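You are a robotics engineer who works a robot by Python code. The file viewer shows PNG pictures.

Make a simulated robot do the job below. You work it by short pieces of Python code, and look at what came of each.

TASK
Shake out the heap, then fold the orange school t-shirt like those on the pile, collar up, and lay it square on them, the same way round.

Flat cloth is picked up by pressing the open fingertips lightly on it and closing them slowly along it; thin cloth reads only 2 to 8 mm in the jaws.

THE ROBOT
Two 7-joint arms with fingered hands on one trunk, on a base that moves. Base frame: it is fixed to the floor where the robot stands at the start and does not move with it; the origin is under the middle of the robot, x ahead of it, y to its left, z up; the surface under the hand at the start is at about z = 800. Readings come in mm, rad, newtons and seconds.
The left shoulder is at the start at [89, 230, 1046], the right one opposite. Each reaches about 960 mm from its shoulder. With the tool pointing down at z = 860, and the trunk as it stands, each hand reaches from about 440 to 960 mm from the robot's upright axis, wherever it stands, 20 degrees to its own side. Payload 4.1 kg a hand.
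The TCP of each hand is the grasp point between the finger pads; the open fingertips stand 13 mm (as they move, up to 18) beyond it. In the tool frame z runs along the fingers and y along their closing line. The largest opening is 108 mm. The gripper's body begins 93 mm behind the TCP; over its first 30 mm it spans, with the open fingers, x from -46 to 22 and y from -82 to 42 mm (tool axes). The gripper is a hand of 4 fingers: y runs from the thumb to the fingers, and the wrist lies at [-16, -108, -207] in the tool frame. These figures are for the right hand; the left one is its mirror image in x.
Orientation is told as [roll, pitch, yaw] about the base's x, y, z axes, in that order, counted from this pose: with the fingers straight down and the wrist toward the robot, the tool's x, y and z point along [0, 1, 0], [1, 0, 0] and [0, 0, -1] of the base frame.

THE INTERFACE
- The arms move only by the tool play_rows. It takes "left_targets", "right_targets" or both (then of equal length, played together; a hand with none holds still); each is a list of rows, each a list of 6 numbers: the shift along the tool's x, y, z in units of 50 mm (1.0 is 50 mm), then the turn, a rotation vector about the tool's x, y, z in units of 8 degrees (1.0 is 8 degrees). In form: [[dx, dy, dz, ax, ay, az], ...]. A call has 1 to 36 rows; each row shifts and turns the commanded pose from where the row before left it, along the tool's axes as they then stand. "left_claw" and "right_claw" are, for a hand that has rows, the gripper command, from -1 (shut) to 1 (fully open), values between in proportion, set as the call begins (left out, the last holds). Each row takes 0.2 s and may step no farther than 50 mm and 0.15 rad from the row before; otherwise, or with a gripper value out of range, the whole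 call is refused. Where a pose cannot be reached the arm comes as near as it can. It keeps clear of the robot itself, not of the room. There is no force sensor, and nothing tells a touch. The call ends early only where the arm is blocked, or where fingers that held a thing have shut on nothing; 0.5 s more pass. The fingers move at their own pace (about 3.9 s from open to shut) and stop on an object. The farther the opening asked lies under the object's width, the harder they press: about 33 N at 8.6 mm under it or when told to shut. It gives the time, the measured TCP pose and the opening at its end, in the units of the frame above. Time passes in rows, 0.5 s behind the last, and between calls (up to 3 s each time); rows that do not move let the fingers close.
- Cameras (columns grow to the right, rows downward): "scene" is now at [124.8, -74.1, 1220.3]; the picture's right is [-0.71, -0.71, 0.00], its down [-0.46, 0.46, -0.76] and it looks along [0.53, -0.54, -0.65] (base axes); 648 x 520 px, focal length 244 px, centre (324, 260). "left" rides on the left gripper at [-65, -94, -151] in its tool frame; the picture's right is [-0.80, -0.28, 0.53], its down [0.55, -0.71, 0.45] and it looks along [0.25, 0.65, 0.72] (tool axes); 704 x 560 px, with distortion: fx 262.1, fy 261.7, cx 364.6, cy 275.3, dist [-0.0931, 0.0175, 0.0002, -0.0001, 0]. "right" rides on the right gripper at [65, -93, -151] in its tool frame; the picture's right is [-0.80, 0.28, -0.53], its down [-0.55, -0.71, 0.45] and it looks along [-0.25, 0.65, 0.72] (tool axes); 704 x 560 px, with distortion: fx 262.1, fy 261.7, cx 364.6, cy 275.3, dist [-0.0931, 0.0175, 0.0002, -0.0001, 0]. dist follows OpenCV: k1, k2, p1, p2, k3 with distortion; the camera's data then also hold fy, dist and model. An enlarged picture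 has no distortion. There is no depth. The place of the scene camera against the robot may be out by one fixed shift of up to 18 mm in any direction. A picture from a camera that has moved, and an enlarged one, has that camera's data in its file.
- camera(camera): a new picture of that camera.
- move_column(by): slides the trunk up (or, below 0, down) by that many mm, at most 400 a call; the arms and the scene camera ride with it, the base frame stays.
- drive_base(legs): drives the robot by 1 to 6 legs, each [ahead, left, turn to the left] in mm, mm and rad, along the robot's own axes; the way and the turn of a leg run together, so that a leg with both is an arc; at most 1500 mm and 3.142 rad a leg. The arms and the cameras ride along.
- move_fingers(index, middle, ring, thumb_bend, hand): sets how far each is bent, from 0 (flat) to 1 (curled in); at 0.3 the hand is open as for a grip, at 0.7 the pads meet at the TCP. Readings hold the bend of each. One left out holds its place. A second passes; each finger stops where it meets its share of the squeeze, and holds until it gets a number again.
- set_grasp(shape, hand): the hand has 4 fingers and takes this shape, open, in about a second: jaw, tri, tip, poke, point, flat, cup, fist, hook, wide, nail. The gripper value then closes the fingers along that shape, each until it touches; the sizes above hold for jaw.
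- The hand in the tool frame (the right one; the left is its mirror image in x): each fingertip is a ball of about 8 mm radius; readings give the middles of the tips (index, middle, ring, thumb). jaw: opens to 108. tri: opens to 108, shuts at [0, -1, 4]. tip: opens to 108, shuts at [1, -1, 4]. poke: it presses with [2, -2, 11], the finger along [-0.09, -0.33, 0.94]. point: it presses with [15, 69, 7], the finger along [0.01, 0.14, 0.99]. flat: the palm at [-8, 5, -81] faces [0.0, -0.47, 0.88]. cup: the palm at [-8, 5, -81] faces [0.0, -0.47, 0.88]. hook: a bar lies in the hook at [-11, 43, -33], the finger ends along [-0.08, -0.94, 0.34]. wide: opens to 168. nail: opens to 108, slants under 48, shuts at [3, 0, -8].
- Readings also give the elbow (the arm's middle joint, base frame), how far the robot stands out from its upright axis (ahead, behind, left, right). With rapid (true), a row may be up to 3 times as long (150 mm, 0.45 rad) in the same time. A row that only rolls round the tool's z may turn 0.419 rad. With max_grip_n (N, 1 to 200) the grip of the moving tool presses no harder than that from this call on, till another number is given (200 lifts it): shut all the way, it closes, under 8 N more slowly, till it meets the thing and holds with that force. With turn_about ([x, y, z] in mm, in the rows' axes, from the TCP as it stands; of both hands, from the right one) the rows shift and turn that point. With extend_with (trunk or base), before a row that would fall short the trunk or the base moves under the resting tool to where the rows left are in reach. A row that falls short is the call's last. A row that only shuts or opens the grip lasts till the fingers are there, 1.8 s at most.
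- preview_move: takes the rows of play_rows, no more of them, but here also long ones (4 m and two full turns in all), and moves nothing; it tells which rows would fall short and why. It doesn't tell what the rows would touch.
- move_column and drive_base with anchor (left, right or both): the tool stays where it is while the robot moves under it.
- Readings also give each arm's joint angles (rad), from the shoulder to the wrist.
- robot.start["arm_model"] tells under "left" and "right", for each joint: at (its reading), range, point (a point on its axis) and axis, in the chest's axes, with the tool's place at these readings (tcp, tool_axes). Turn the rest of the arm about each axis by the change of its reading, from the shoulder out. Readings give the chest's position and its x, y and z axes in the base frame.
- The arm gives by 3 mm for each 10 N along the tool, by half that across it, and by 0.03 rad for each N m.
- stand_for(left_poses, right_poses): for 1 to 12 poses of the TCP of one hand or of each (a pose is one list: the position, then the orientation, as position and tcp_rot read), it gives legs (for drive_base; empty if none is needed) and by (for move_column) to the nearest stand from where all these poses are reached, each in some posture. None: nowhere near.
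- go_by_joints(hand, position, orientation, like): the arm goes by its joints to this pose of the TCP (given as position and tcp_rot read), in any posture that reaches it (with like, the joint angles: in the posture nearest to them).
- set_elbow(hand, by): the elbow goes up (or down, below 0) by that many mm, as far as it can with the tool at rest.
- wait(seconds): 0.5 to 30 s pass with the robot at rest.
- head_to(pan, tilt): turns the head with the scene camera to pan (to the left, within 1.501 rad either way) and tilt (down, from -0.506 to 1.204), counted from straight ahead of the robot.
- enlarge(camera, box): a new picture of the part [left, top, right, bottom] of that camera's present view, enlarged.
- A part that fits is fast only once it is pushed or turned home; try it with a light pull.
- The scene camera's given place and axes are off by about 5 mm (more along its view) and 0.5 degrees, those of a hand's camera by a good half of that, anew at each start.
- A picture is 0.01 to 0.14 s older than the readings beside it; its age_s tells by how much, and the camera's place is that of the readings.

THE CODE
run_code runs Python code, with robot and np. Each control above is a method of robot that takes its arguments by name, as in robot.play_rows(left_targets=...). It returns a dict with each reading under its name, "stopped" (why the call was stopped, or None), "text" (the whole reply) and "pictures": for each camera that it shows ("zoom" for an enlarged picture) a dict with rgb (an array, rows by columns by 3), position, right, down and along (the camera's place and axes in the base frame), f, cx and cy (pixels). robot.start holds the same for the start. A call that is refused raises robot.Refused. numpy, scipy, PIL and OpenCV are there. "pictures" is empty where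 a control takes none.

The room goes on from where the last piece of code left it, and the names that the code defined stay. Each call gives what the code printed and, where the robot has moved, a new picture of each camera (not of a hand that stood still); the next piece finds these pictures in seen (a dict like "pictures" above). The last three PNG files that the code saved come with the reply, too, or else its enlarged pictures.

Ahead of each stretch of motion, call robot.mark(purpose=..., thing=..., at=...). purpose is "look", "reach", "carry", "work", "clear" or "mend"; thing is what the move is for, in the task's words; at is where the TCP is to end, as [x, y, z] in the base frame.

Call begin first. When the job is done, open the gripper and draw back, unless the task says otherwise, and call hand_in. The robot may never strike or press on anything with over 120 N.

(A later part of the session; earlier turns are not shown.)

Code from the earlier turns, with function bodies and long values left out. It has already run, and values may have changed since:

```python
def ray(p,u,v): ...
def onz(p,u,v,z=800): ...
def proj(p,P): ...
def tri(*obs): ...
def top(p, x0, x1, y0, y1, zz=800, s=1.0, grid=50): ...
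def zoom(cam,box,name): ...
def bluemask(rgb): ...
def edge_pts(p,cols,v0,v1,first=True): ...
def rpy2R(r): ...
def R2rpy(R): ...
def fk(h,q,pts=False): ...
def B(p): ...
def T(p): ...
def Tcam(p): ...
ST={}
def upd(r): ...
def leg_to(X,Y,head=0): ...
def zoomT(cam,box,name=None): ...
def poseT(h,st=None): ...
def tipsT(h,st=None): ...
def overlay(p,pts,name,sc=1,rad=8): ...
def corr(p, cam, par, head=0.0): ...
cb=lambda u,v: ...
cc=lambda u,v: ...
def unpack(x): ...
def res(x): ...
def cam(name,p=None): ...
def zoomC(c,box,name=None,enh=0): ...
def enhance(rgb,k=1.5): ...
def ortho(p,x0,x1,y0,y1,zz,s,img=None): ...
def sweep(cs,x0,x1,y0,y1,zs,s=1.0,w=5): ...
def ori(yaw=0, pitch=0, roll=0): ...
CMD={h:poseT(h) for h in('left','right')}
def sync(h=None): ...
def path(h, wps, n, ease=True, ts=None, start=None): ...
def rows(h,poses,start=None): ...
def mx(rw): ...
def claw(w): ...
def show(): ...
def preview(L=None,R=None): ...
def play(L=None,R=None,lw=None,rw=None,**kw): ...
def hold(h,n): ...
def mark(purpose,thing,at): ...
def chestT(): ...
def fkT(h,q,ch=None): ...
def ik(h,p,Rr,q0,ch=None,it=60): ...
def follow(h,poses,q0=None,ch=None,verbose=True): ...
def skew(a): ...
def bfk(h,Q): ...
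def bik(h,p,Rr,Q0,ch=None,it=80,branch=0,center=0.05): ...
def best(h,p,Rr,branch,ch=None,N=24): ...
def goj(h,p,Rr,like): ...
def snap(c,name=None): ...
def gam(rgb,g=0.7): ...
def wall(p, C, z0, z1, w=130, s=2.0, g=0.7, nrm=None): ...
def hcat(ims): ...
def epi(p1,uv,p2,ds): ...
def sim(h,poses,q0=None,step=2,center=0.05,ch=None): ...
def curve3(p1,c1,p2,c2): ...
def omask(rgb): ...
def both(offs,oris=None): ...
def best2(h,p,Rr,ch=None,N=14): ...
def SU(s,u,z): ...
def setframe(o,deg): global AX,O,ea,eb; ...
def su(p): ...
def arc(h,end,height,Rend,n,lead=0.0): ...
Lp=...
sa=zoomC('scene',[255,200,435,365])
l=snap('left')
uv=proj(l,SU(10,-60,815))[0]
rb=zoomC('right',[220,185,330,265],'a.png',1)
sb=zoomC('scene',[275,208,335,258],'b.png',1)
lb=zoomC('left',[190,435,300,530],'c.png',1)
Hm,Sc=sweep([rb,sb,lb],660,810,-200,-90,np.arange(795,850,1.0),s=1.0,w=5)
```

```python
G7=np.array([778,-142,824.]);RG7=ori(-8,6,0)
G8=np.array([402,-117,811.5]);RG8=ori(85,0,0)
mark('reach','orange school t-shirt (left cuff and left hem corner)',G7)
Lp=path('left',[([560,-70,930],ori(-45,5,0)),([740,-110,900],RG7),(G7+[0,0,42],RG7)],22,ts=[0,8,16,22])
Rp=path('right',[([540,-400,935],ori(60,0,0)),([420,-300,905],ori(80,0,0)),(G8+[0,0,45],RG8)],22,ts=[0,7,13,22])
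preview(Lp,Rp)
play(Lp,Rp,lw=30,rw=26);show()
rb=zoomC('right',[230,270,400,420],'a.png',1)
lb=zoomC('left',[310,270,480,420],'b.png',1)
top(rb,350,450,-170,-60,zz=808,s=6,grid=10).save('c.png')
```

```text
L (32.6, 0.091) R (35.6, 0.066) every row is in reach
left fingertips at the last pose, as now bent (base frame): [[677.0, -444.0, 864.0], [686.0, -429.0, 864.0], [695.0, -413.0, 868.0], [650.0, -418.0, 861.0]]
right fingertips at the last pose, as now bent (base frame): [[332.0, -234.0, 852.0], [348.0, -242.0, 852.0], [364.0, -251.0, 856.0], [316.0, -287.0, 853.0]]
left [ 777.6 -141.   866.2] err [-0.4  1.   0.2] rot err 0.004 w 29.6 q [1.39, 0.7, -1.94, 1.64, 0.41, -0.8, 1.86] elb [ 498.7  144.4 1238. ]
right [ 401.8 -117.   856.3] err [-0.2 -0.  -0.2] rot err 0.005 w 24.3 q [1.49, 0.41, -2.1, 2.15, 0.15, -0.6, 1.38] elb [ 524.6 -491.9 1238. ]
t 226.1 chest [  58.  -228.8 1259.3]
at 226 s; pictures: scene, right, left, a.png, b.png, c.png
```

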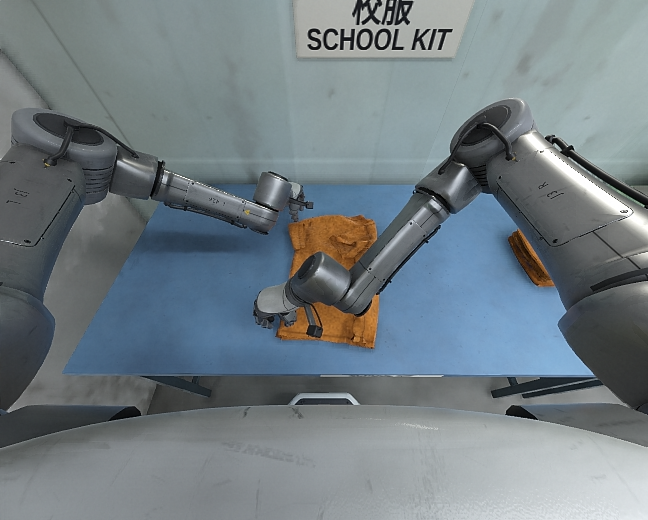

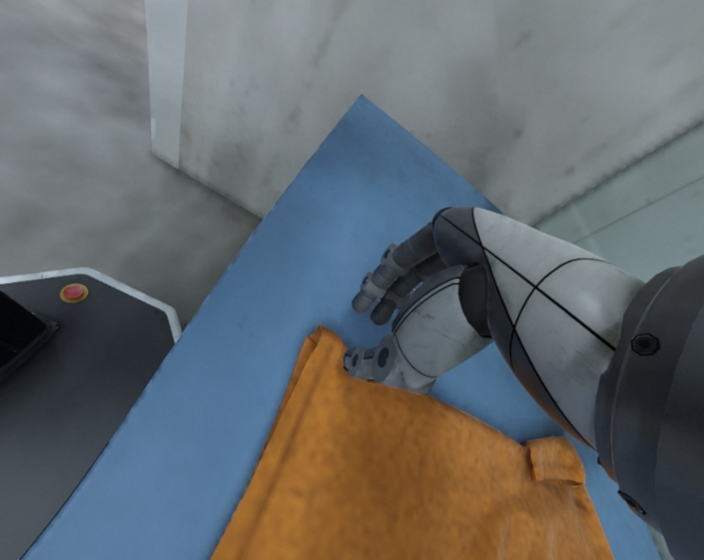

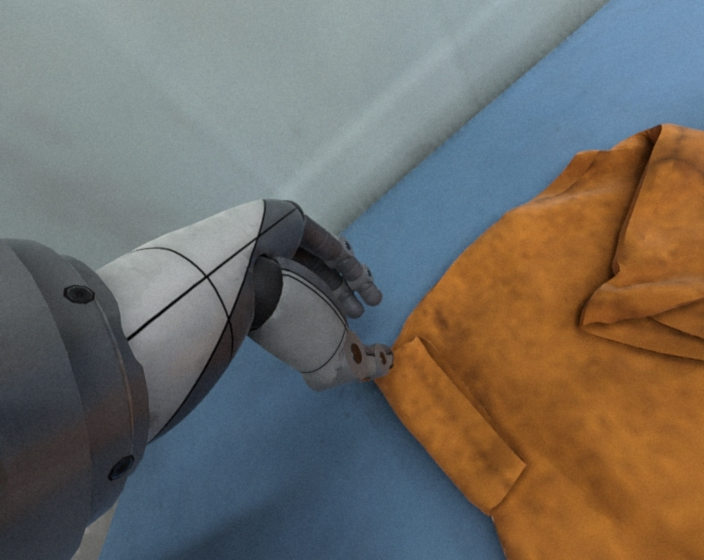

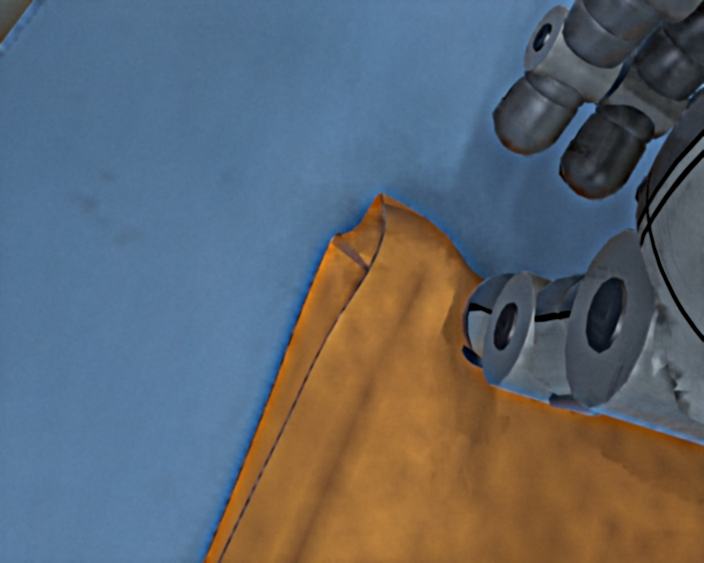

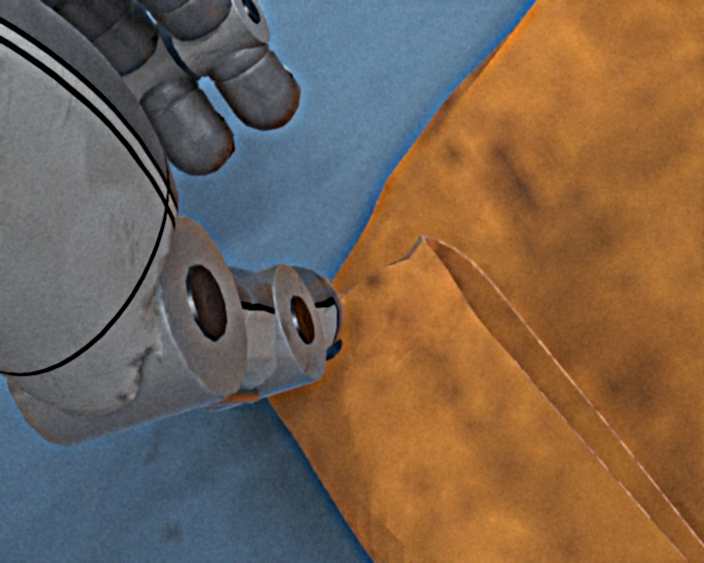

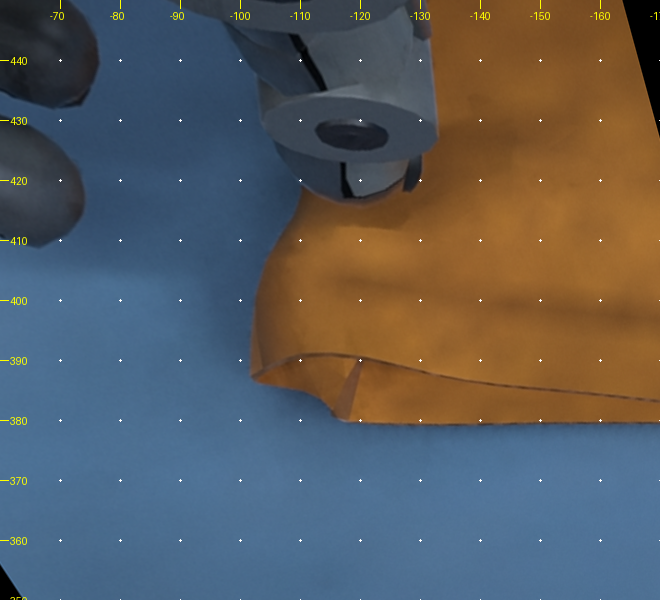

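```python
print('corner',tri((lb,423,237),(sb,301,134)),'spot',tri((lb,512,178),(sb,376,150)),'seam',tri((lb,370,277),(sb,262,132)))
G8=np.array([407,-113.5,811.5]);G7=np.array([777,-143,824.])
Lp=path('left',[(G7,RG7)],6);Rp=path('right',[(G8,RG8)],6)
play(Lp,Rp);show();print(tipsT('left'),tipsT('right'))
rb=zoomC('right',[280,260,420,400],'a.png',1)
lb=zoomC('left',[310,260,450,400],'b.png',1)
```

```text
corner (array([ 781.4, -156.8,  816.8]), [0.5, 0.5]) spot (array([ 788.7, -181. ,  801.7]), [0.5, 0.5]) seam (array([ 777.3, -143.4,  822.6]), [0.6, 0.6])
left [ 777.1 -142.9  823.9] err [ 0.1  0.1 -0.1] rot err 0.005 w 29.6 q [1.31, 0.65, -1.94, 1.54, 0.34, -0.77, 1.89] elb [ 497.5  134.1 1204. ]
right [ 406.5 -113.5  814.1] err [-0.5  0.   2.6] rot err 0.006 w 24.5 q [1.4, 0.38, -2.11, 2.05, 0.12, -0.58, 1.35] elb [ 518.9 -491.1 1198. ]
t 227.6 chest [  57.2 -229.  1258.6]
[[ 798.5 -154.2  822.6]
 [ 801.1 -136.7  822.6]
 [ 803.3 -117.4  826.6]
 [ 754.8 -138.1  818.3]] [[ 400.5  -91.7  808.7]
 [ 418.7  -93.2  810.5]
 [ 436.1  -94.2  814.2]
 [ 405.9 -135.   811.3]]
at 228 s; pictures: scene, right, left, a.png, b.png
```

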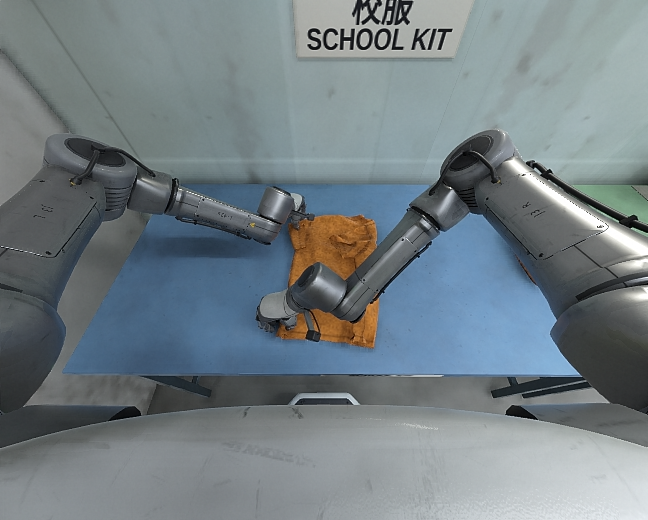

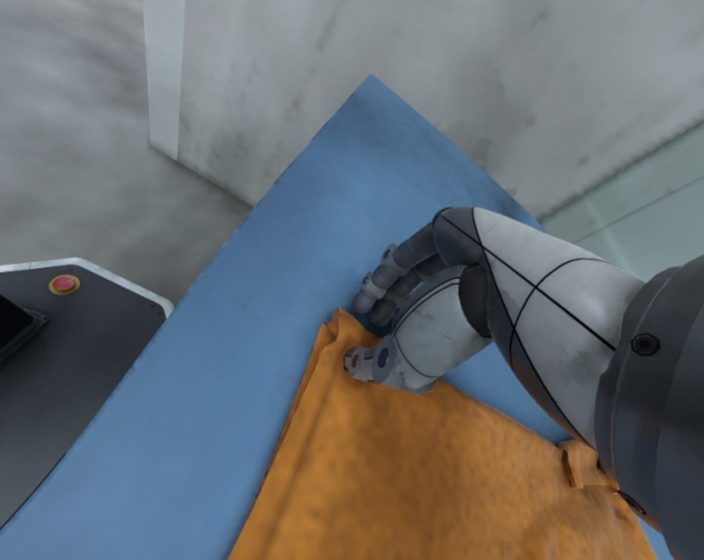

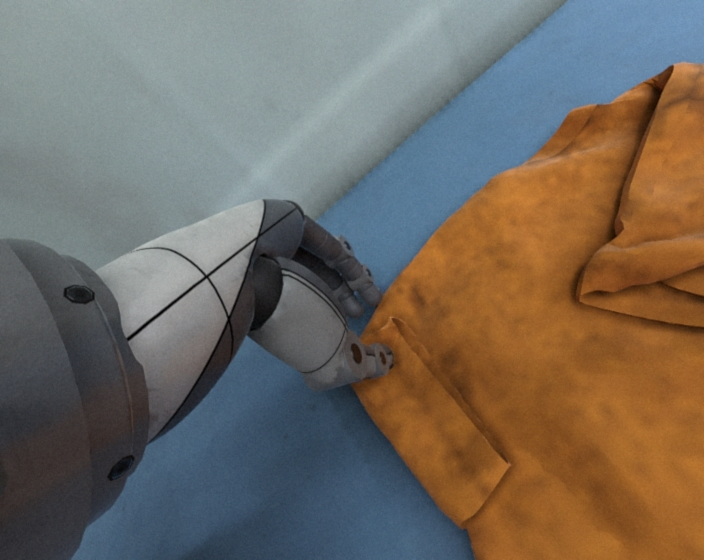

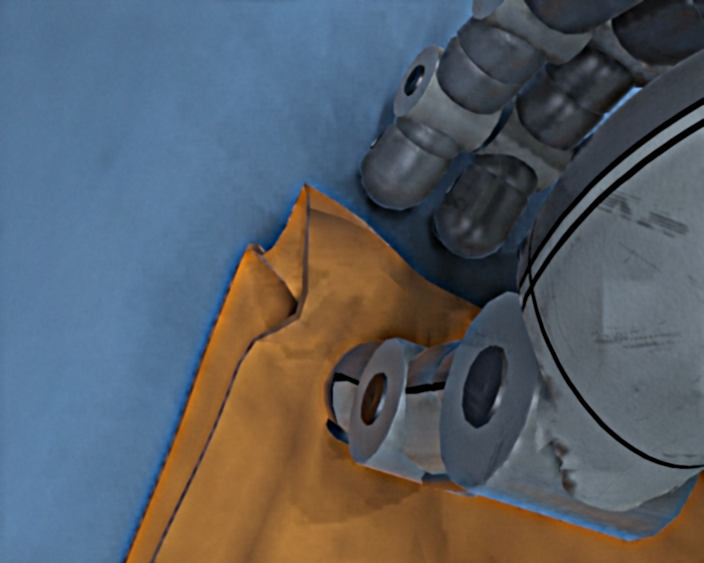

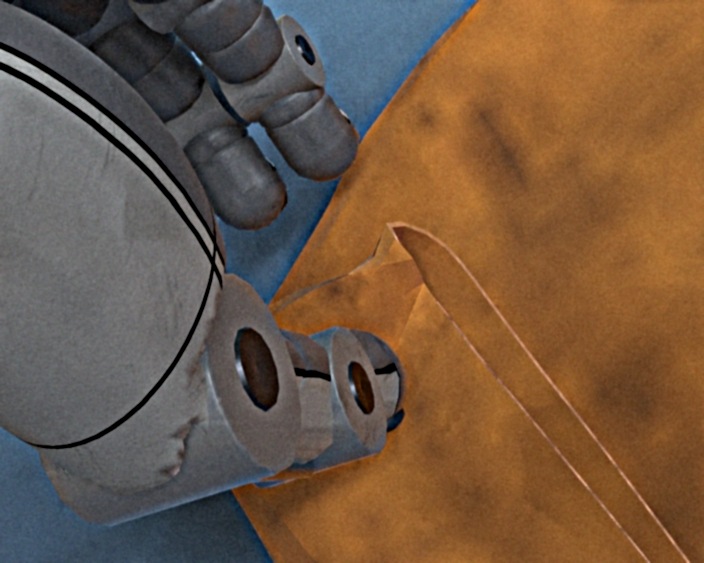

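```python
Lp=path('left',[(G7+[-1,0,-3],RG7),(G7+[-8,1,-4],RG7)],3,ease=False,ts=[0,1,3]);Lp+=[Lp[-1]]*4
Rp=path('right',[(G8+[0,-11,0],RG8)],3,ease=False);Rp+=[Rp[-1]]*4
play(Lp,Rp,lw=0,rw=0);show();print(ST['left_fingertips'],ST['right_fingertips'])
rb=zoomC('right',[280,260,420,400],'a.png',1)
lb=zoomC('left',[310,260,450,400],'b.png',1)
```

```text
left [ 769.3 -142.2  819.9] err [ 0.3 -0.2 -0.1] rot err 0.004 w 0.0 q [1.3, 0.66, -1.94, 1.57, 0.32, -0.79, 1.9] elb [ 495.6  138.8 1200. ]
right [ 407.1 -124.5  813.8] err [0.1 0.  2.3] rot err 0.004 w 0.0 q [1.4, 0.4, -2.13, 2.06, 0.09, -0.57, 1.36] elb [ 519.1 -499.6 1200.9]
t 229.6 chest [  57.4 -229.3 1257.6]
[[-10.4, 5.0, 4.7], [9.6, 2.3, 6.0], [28.1, 0.7, 1.1], [-0.6, -11.1, 4.4]] [[10.1, 2.3, 3.8], [-13.1, 1.9, 3.1], [-28.1, -0.2, 0.9], [1.7, -8.6, 4.0]]
at 230 s; pictures: scene, right, left, a.png, b.png
```

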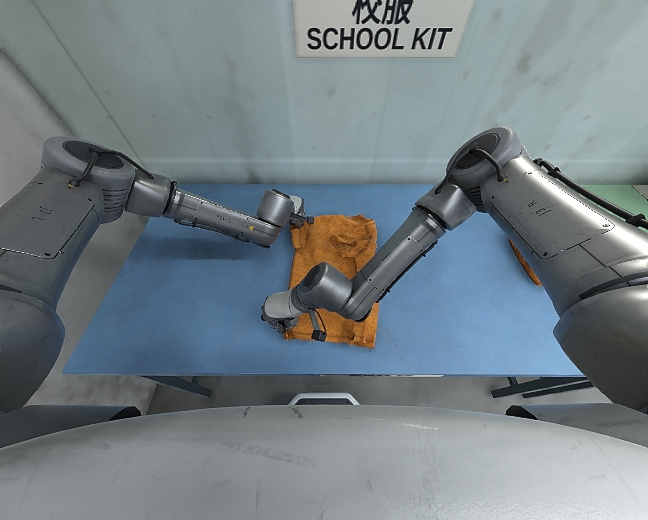

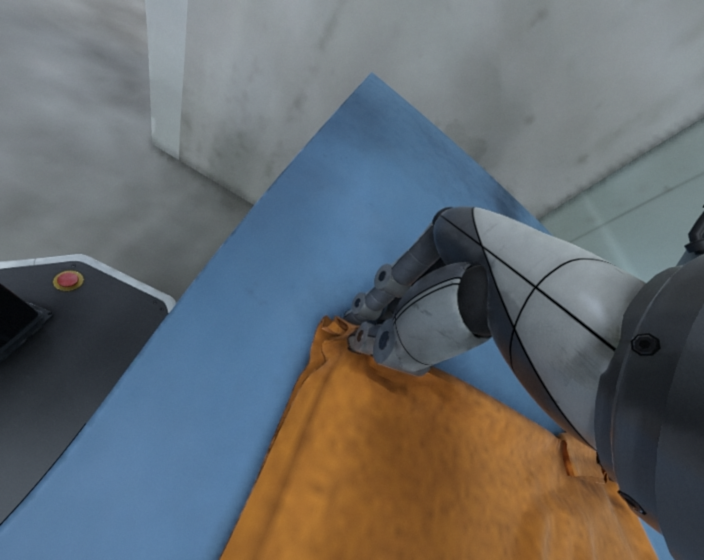

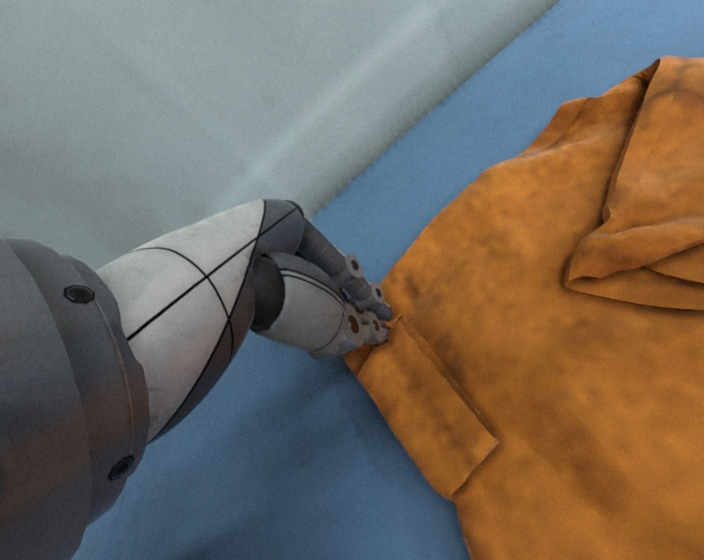

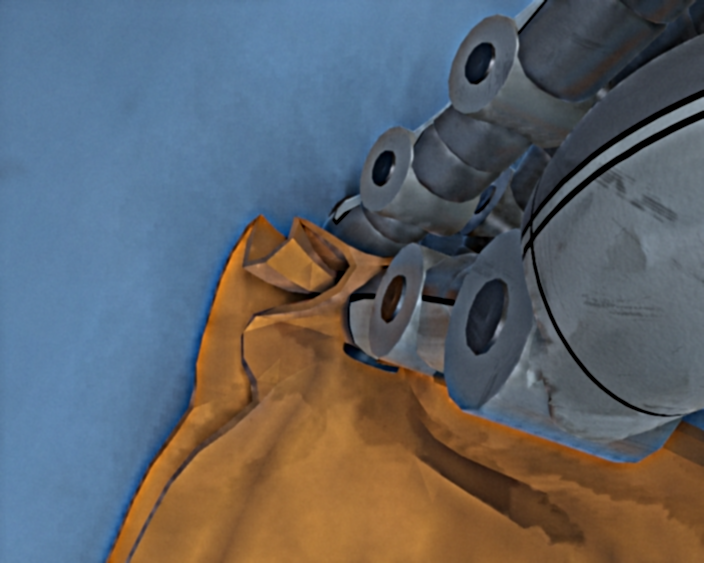

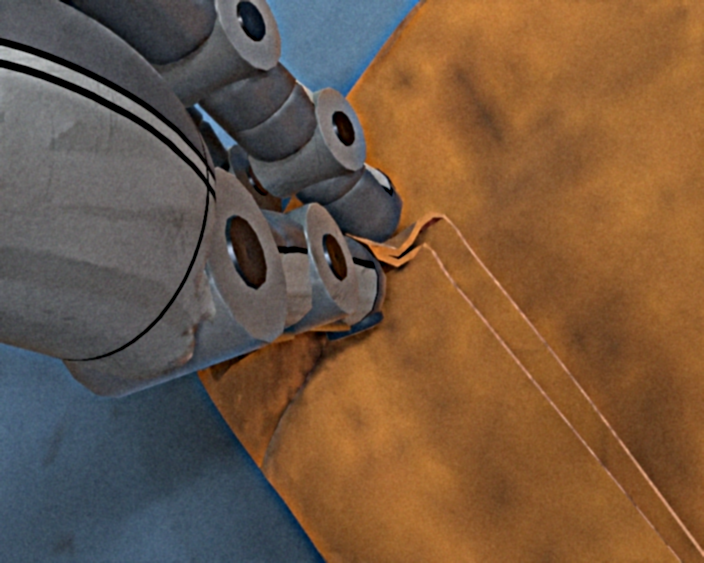

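```python
lb=zoomC('left',[400,30,704,300],'a.png',1)
top(lb,700,860,-430,-140,zz=808,s=3,grid=20).save('b.png')
sa=zoomC('scene',[285,200,385,270]);top(sa,700,860,-430,-140,zz=808,s=3,grid=20).save('c.png')
```

```text
at 230 s; pictures: a.png, b.png, c.png
```

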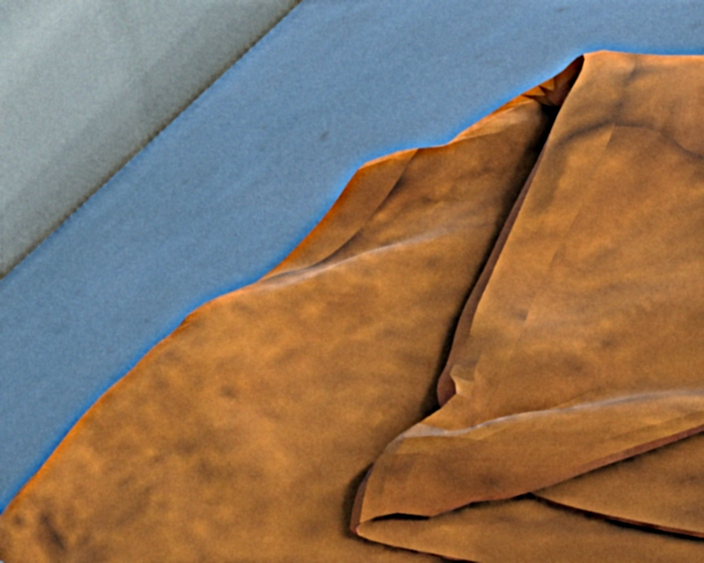

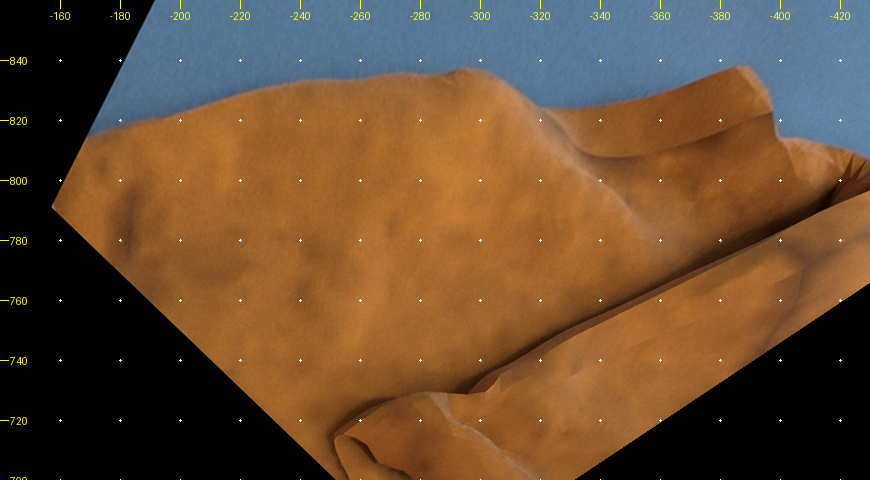

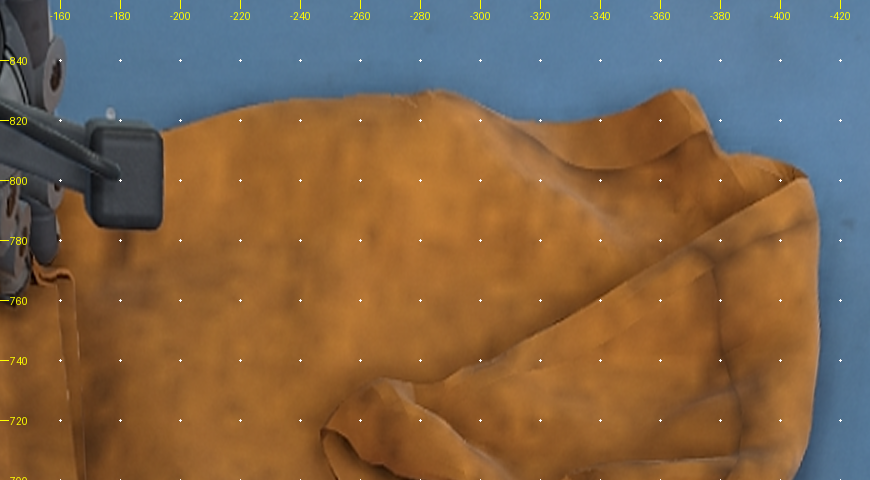

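```python
print(su(CMD['left'][0]),su(CMD['right'][0]))
eL=SU(356,-42,840);eR=SU(19,68,828)
mark('work','orange school t-shirt: fold the left side in',eL)
Lp=path('left',[(SU(366,186,865),ori(-8,4,0)),(SU(356,158,920),ori(-8,0,0)),(SU(354,95,935),ori(-10,0,0)),(SU(355,10,905),ori(-12,0,0)),(eL,ori(-15,0,0))],24,ts=[0,3,7,11,16,21])
Rp=path('right',[(SU(19,143,822),ori(84,0,0)),(SU(19,132,840),ori(84,2,0)),(SU(19,108,850),ori(83,5,0)),(SU(19,82,843),ori(83,8,0)),(eR,ori(83,10,0))],24,ts=[0,3,7,11,16,21])
print([int(np.linalg.norm(a[0]-b[0])) for a,b in zip(Lp,Rp)])
preview(Lp,Rp)
play(Lp,Rp);show()
sa=zoomC('scene',[255,200,435,365])
top(sa,330,870,-600,-40,zz=812,s=1.7).save('a.png')
```

```text
[380.4 174.4 820. ] [ 19.  147.  811.5]
[361, 359, 355, 353, 350, 349, 348, 347, 346, 345, 345, 345, 345, 346, 346, 347, 348, 349, 350, 351, 352, 353, 354, 354]
L (18.8, 0.017) R (7.1, 0.013) every row is in reach
left fingertips at the last pose, as now bent (base frame): [[527.0, -613.0, 835.0], [536.0, -594.0, 836.0], [546.0, -579.0, 839.0], [525.0, -599.0, 836.0]]
right fingertips at the last pose, as now bent (base frame): [[284.0, -330.0, 824.0], [302.0, -343.0, 824.0], [314.0, -353.0, 827.0], [285.0, -345.0, 823.0]]
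left [ 718.2 -353.3  839.5] err [ 0.2  0.4 -0.5] rot err 0.002 w 0.0 q [1.48, 0.26, -1.94, 1.45, 0.68, -0.87, 1.81] elb [ 522.3  -25.5 1218. ]
right [ 397.3 -202.5  827.4] err [-0.   0.3 -0.6] rot err 0.007 w 0.0 q [1.16, 0.73, -2.07, 2.18, -0.25, -0.49, 1.32] elb [ 467. -638. 1161.]
t 236.4 chest [  57.8 -230.6 1258.3]
at 237 s; pictures: scene, right, left, a.png
```

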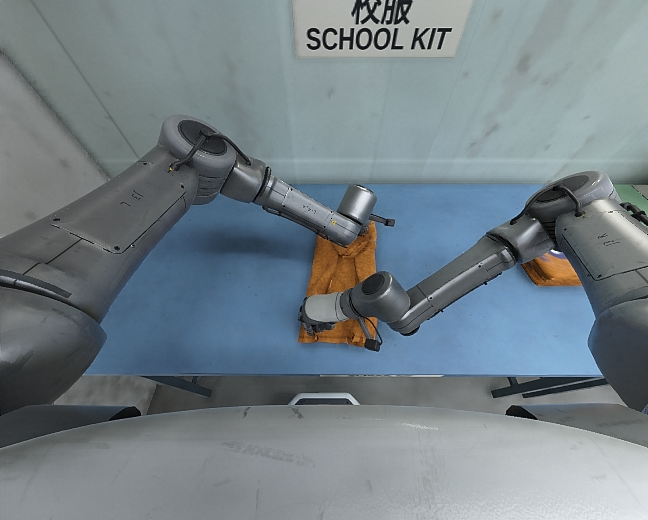

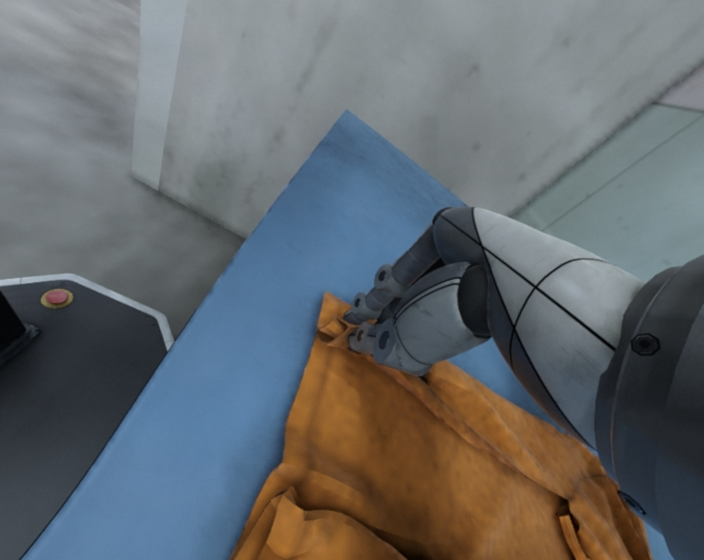

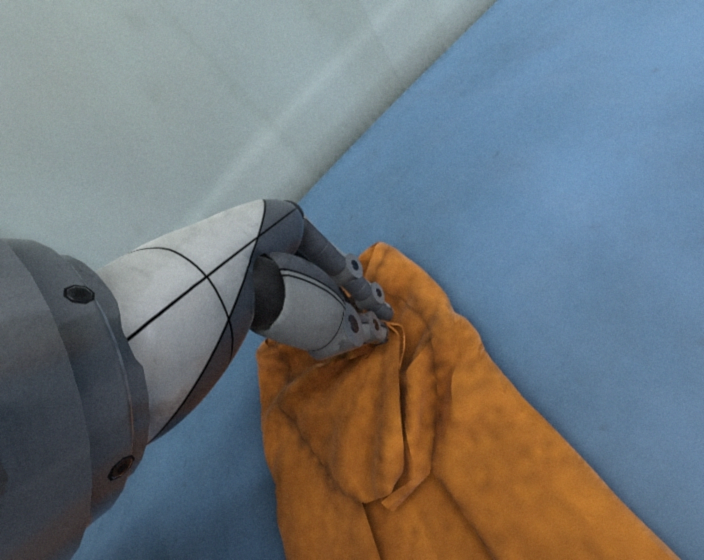

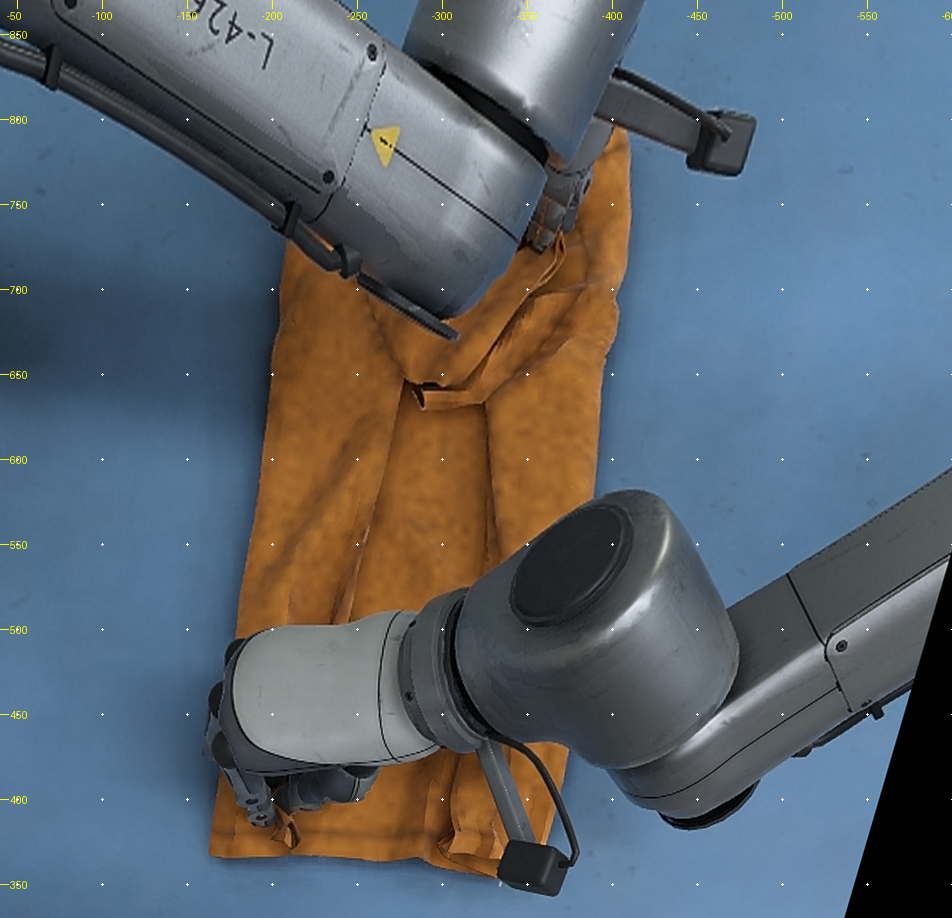

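```python
rb=zoomC('right',[280,270,420,400],'a.png',1)
sb=zoomC('scene',[290,310,345,355],'b.png',1)
lb=zoomC('left',[240,230,520,540],'c.png',1)
```

```text
at 237 s; pictures: a.png, b.png, c.png
```

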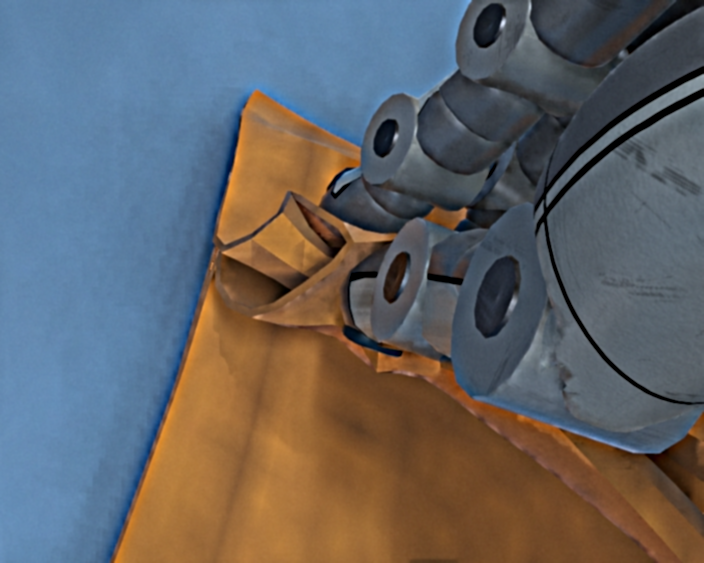

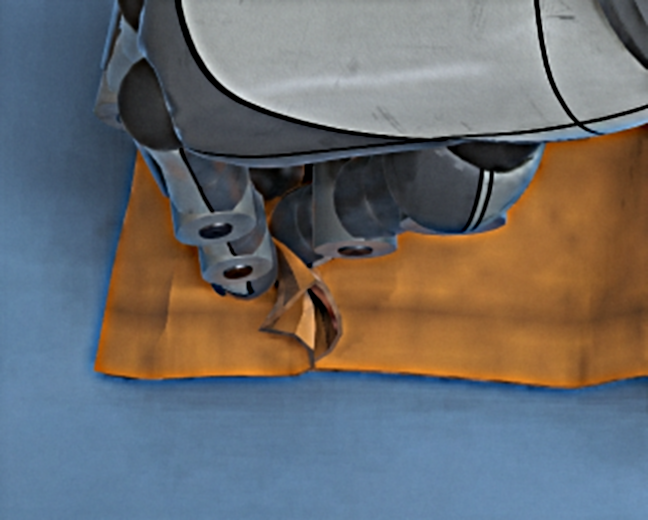

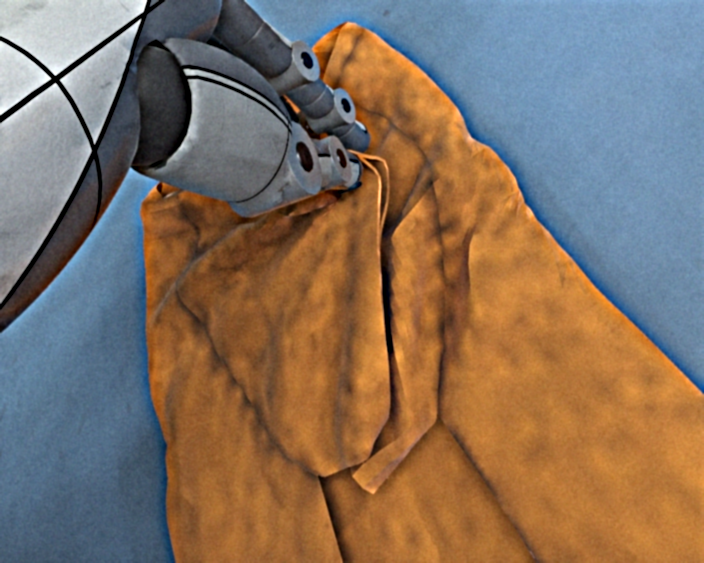

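```python
Lp=path('left',[(SU(358,-44,835),ori(-15,0,0))],4);Rp=path('right',[(SU(19,50,828),ori(83,14,0))],4)
play(Lp,Rp)
mark('clear','orange school t-shirt (left side fold)',SU(330,0,900))
ts=[0,4,7,11]
Lp=path('left',[(SU(358,-44,837),ori(-15,0,0)),(SU(358,-46,865),ori(-15,0,0)),(SU(300,90,930),ori(-25,0,0))],12,ts=ts)
Rp=path('right',[(SU(19,48,830),ori(83,14,0)),(SU(19,30,852),ori(83,12,0)),(SU(20,-70,905),ori(55,5,0))],12,ts=ts)
play(Lp,Rp,lw=22,rw=20);show()
sa=zoomC('scene',[255,200,435,365])
top(sa,330,870,-500,-100,zz=812,s=1.7).save('a.png')
```

```text
Traceback (most recent call last):
  File "code112", line 8, in <module>
    play(Lp,Rp,lw=22,rw=20);show()
    ~~~~^^^^^^^^^^^^^^^^^^^
  File "code13", line 46, in play
    r=upd(robot.play_rows(**kw))
          ~~~~~~~~~~~~~~~^^^^^^
Refused: row 10 steps farther than a row can; nothing moved
at 238 s; pictures: scene, right, left
```

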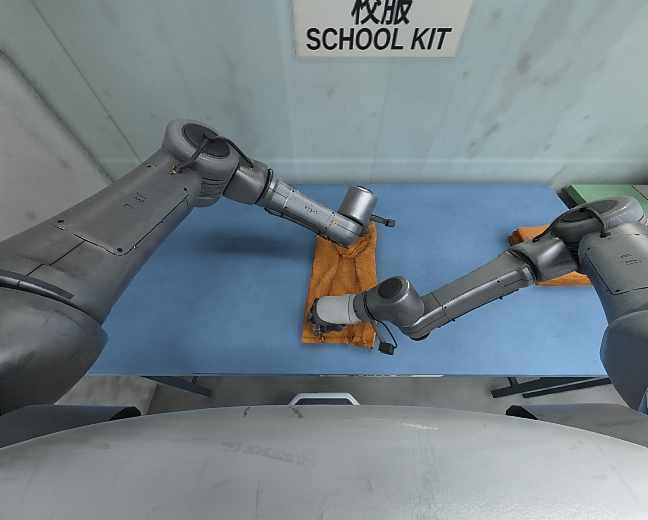

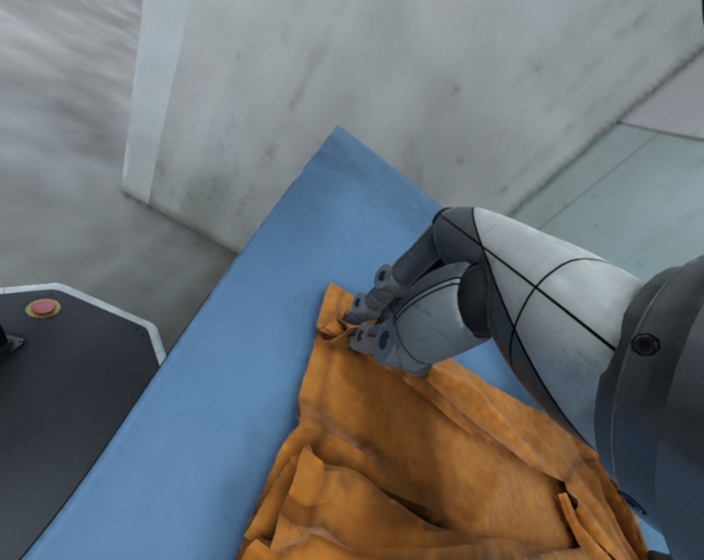

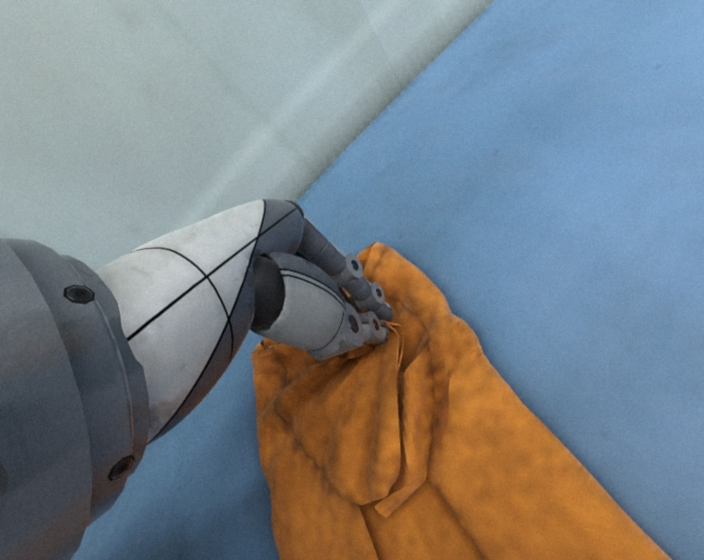

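```python
play(R=path('right',[(SU(19,64,828),ori(83,14,0))],4))
ts=[0,4,7,13]
Lp=path('left',[(SU(358,-44,837),ori(-15,0,0)),(SU(358,-46,865),ori(-15,0,0)),(SU(300,90,930),ori(-25,0,0))],15,ts=ts)
Rp=path('right',[(SU(19,63,831),ori(83,14,0)),(SU(19,52,858),ori(83,12,0)),(SU(20,-70,905),ori(55,5,0))],15,ts=ts)
print(mx(rows('left',Lp)),mx(rows('right',Rp)))
play(Lp,Rp,lw=22,rw=20);show()
sa=zoomC('scene',[255,200,435,365])
top(sa,330,870,-500,-100,zz=812,s=1.7).save('a.png')
```

```text
(37.6, 0.03) (28.2, 0.087)
left [ 682.  -224.5  927.7] err [ 3.2 -8.7 -2.3] rot err 0.007 w 23.8 q [1.58, 0.7, -1.97, 1.93, 0.57, -0.79, 1.72] elb [ 507.8  122.2 1307. ]
right [ 383.5 -330.2  901.3] err [ 2.4  9.8 -3.7] rot err 0.028 w 20.6 q [1.5, 0.92, -2.56, 2.52, -0.58, -0.92, 1.96] elb [ 463.4 -676.3 1294. ]
t 243.2 chest [  57.6 -231.  1258.9]
at 243 s; pictures: scene, right, left, a.png
```

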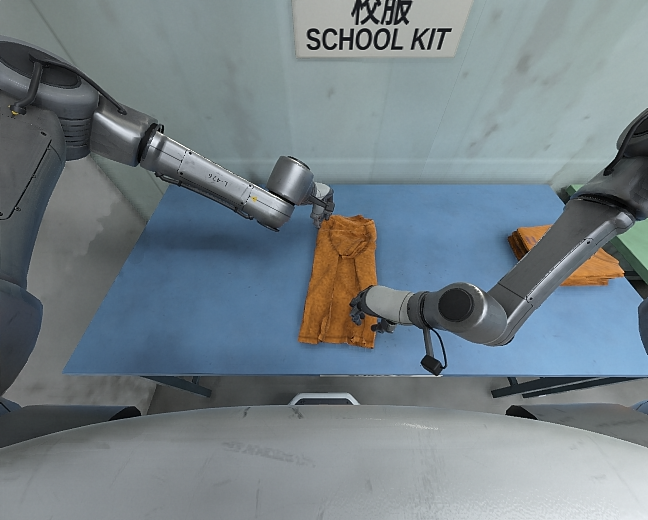

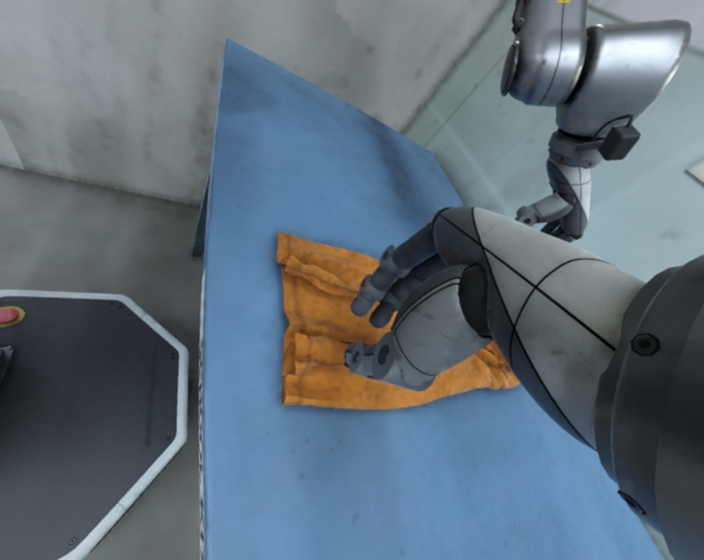

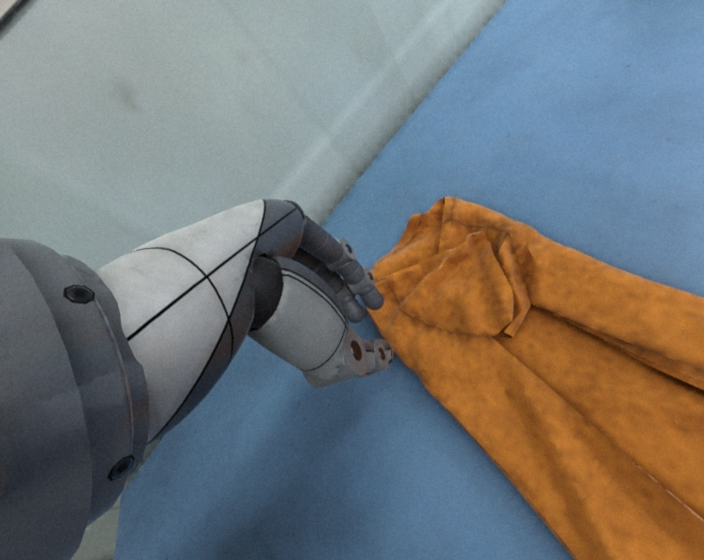

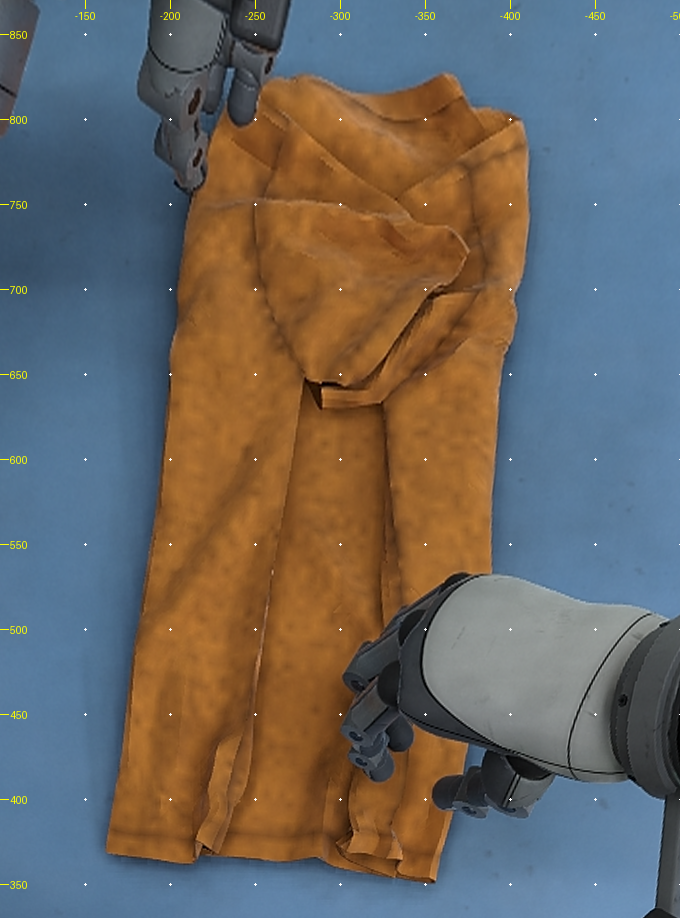

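```python
GL=np.array([377,-191,816.]);RGL=ori(-25,10,0)
GR=np.array([365,-333,816.]);RGR=ori(15,10,0)
mark('reach','orange school t-shirt (hem, for the last fold)',GR)
upd(robot.drive_base(legs=[leg_to(-15,-270)]));sync();show();print(ST['robot x, y, heading'])
Lp=path('left',[([470,-175,905],RGL),(GL+[0,0,45],RGL)],13)
Rp=path('right',[(GR+[0,0,45],RGR)],13)
preview(Lp,Rp);sim('left',Lp,step=13);sim('right',Rp,step=13)
```

```text
left [ 618.6 -258.6  927.2] err [0. 0. 0.] rot err 0.000 w 23.8 q [1.58, 0.7, -1.97, 1.93, 0.57, -0.8, 1.72] elb [ 441.9   85.2 1307. ]
right [ 320.9 -366.2  901.2] err [0. 0. 0.] rot err 0.000 w 20.6 q [1.51, 0.92, -2.56, 2.52, -0.58, -0.92, 1.96] elb [ 403.4 -711.9 1295. ]
t 244.9 chest [  -5.8 -269.2 1258.8]
[-114.5, -243.6, -0.378]
L (28.5, 0.027) R (6.5, 0.07) every row is in reach
left fingertips at the last pose, as now bent (base frame): [[281.0, -341.0, 860.0], [295.0, -328.0, 860.0], [308.0, -315.0, 864.0], [263.0, -306.0, 854.0]]
right fingertips at the last pose, as now bent (base frame): [[228.0, -441.0, 860.0], [226.0, -459.0, 860.0], [223.0, -477.0, 864.0], [191.0, -446.0, 855.0]]
12 [ 377. -191.  861.] [0.68, 0.85, -1.71, 2.44, -0.29, -1.38, 1.52] [0.] [0.07] [ 282.  219. 1056.]
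12 [ 365. -333.  861.] [0.66, 0.73, -1.74, 2.45, -0.32, -1.65, 1.65] [0.] [0.07] [ 295. -715. 1028.]
at 245 s; pictures: scene, right, left
```

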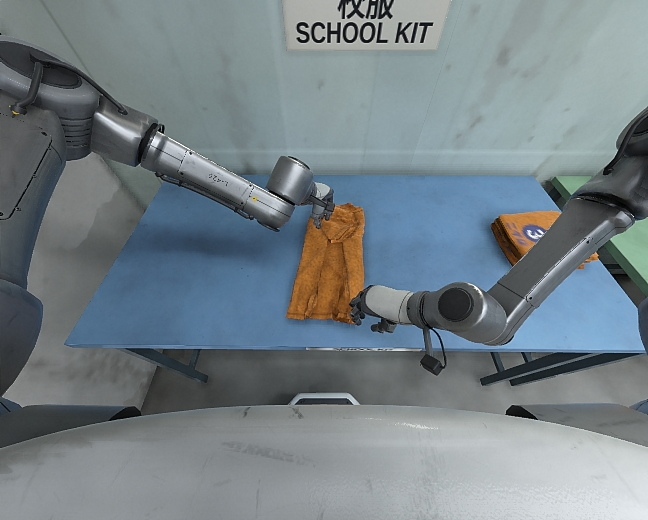

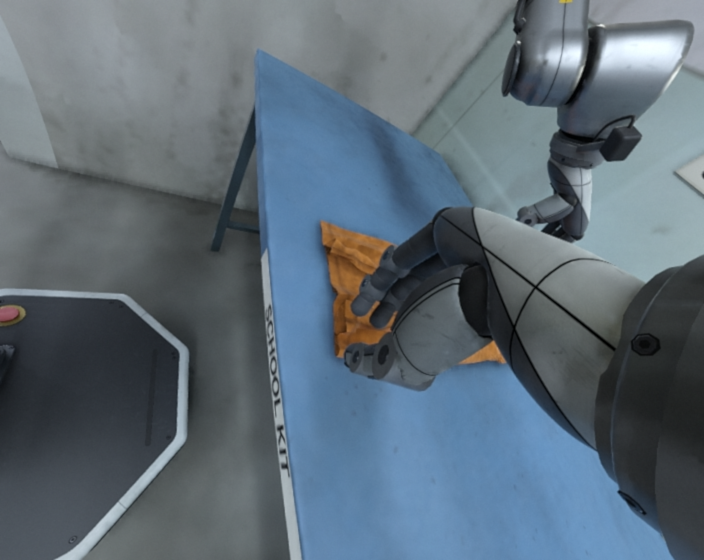

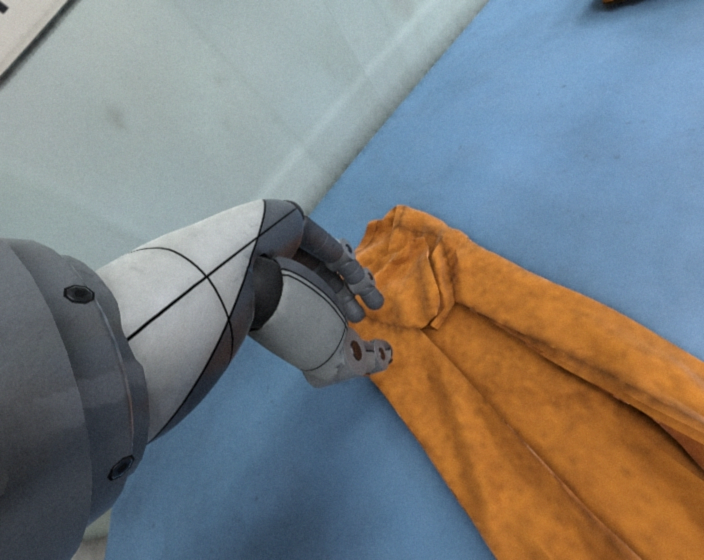

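```python
play(Lp,Rp,lw=28,rw=28);show()
rb=zoomC('right',[170,260,420,460],'a.png',1)
lb=zoomC('left',[310,260,560,460],'b.png',1)
hcat([top(lb,330,430,-270,-140,zz=808,s=4,grid=10),top(rb,330,430,-390,-260,zz=808,s=4,grid=10)]).save('c.png')
```

```text
left [ 376.8 -191.1  860.2] err [-0.2 -0.1 -0.8] rot err 0.004 w 28.8 q [1.05, 0.81, -2.12, 2.42, -0.32, -1.41, 1.92] elb [ 367.7  181.1 1146. ]
right [ 364.  -333.2  861.5] err [-1.  -0.2  0.5] rot err 0.005 w 26.2 q [1.04, 0.68, -2.14, 2.45, -0.24, -1.7, 2.07] elb [ 387.9 -671.8 1120. ]
t 248.7 chest [  -7.  -268.3 1265. ]
at 249 s; pictures: scene, right, left, a.png, b.png, c.png
```

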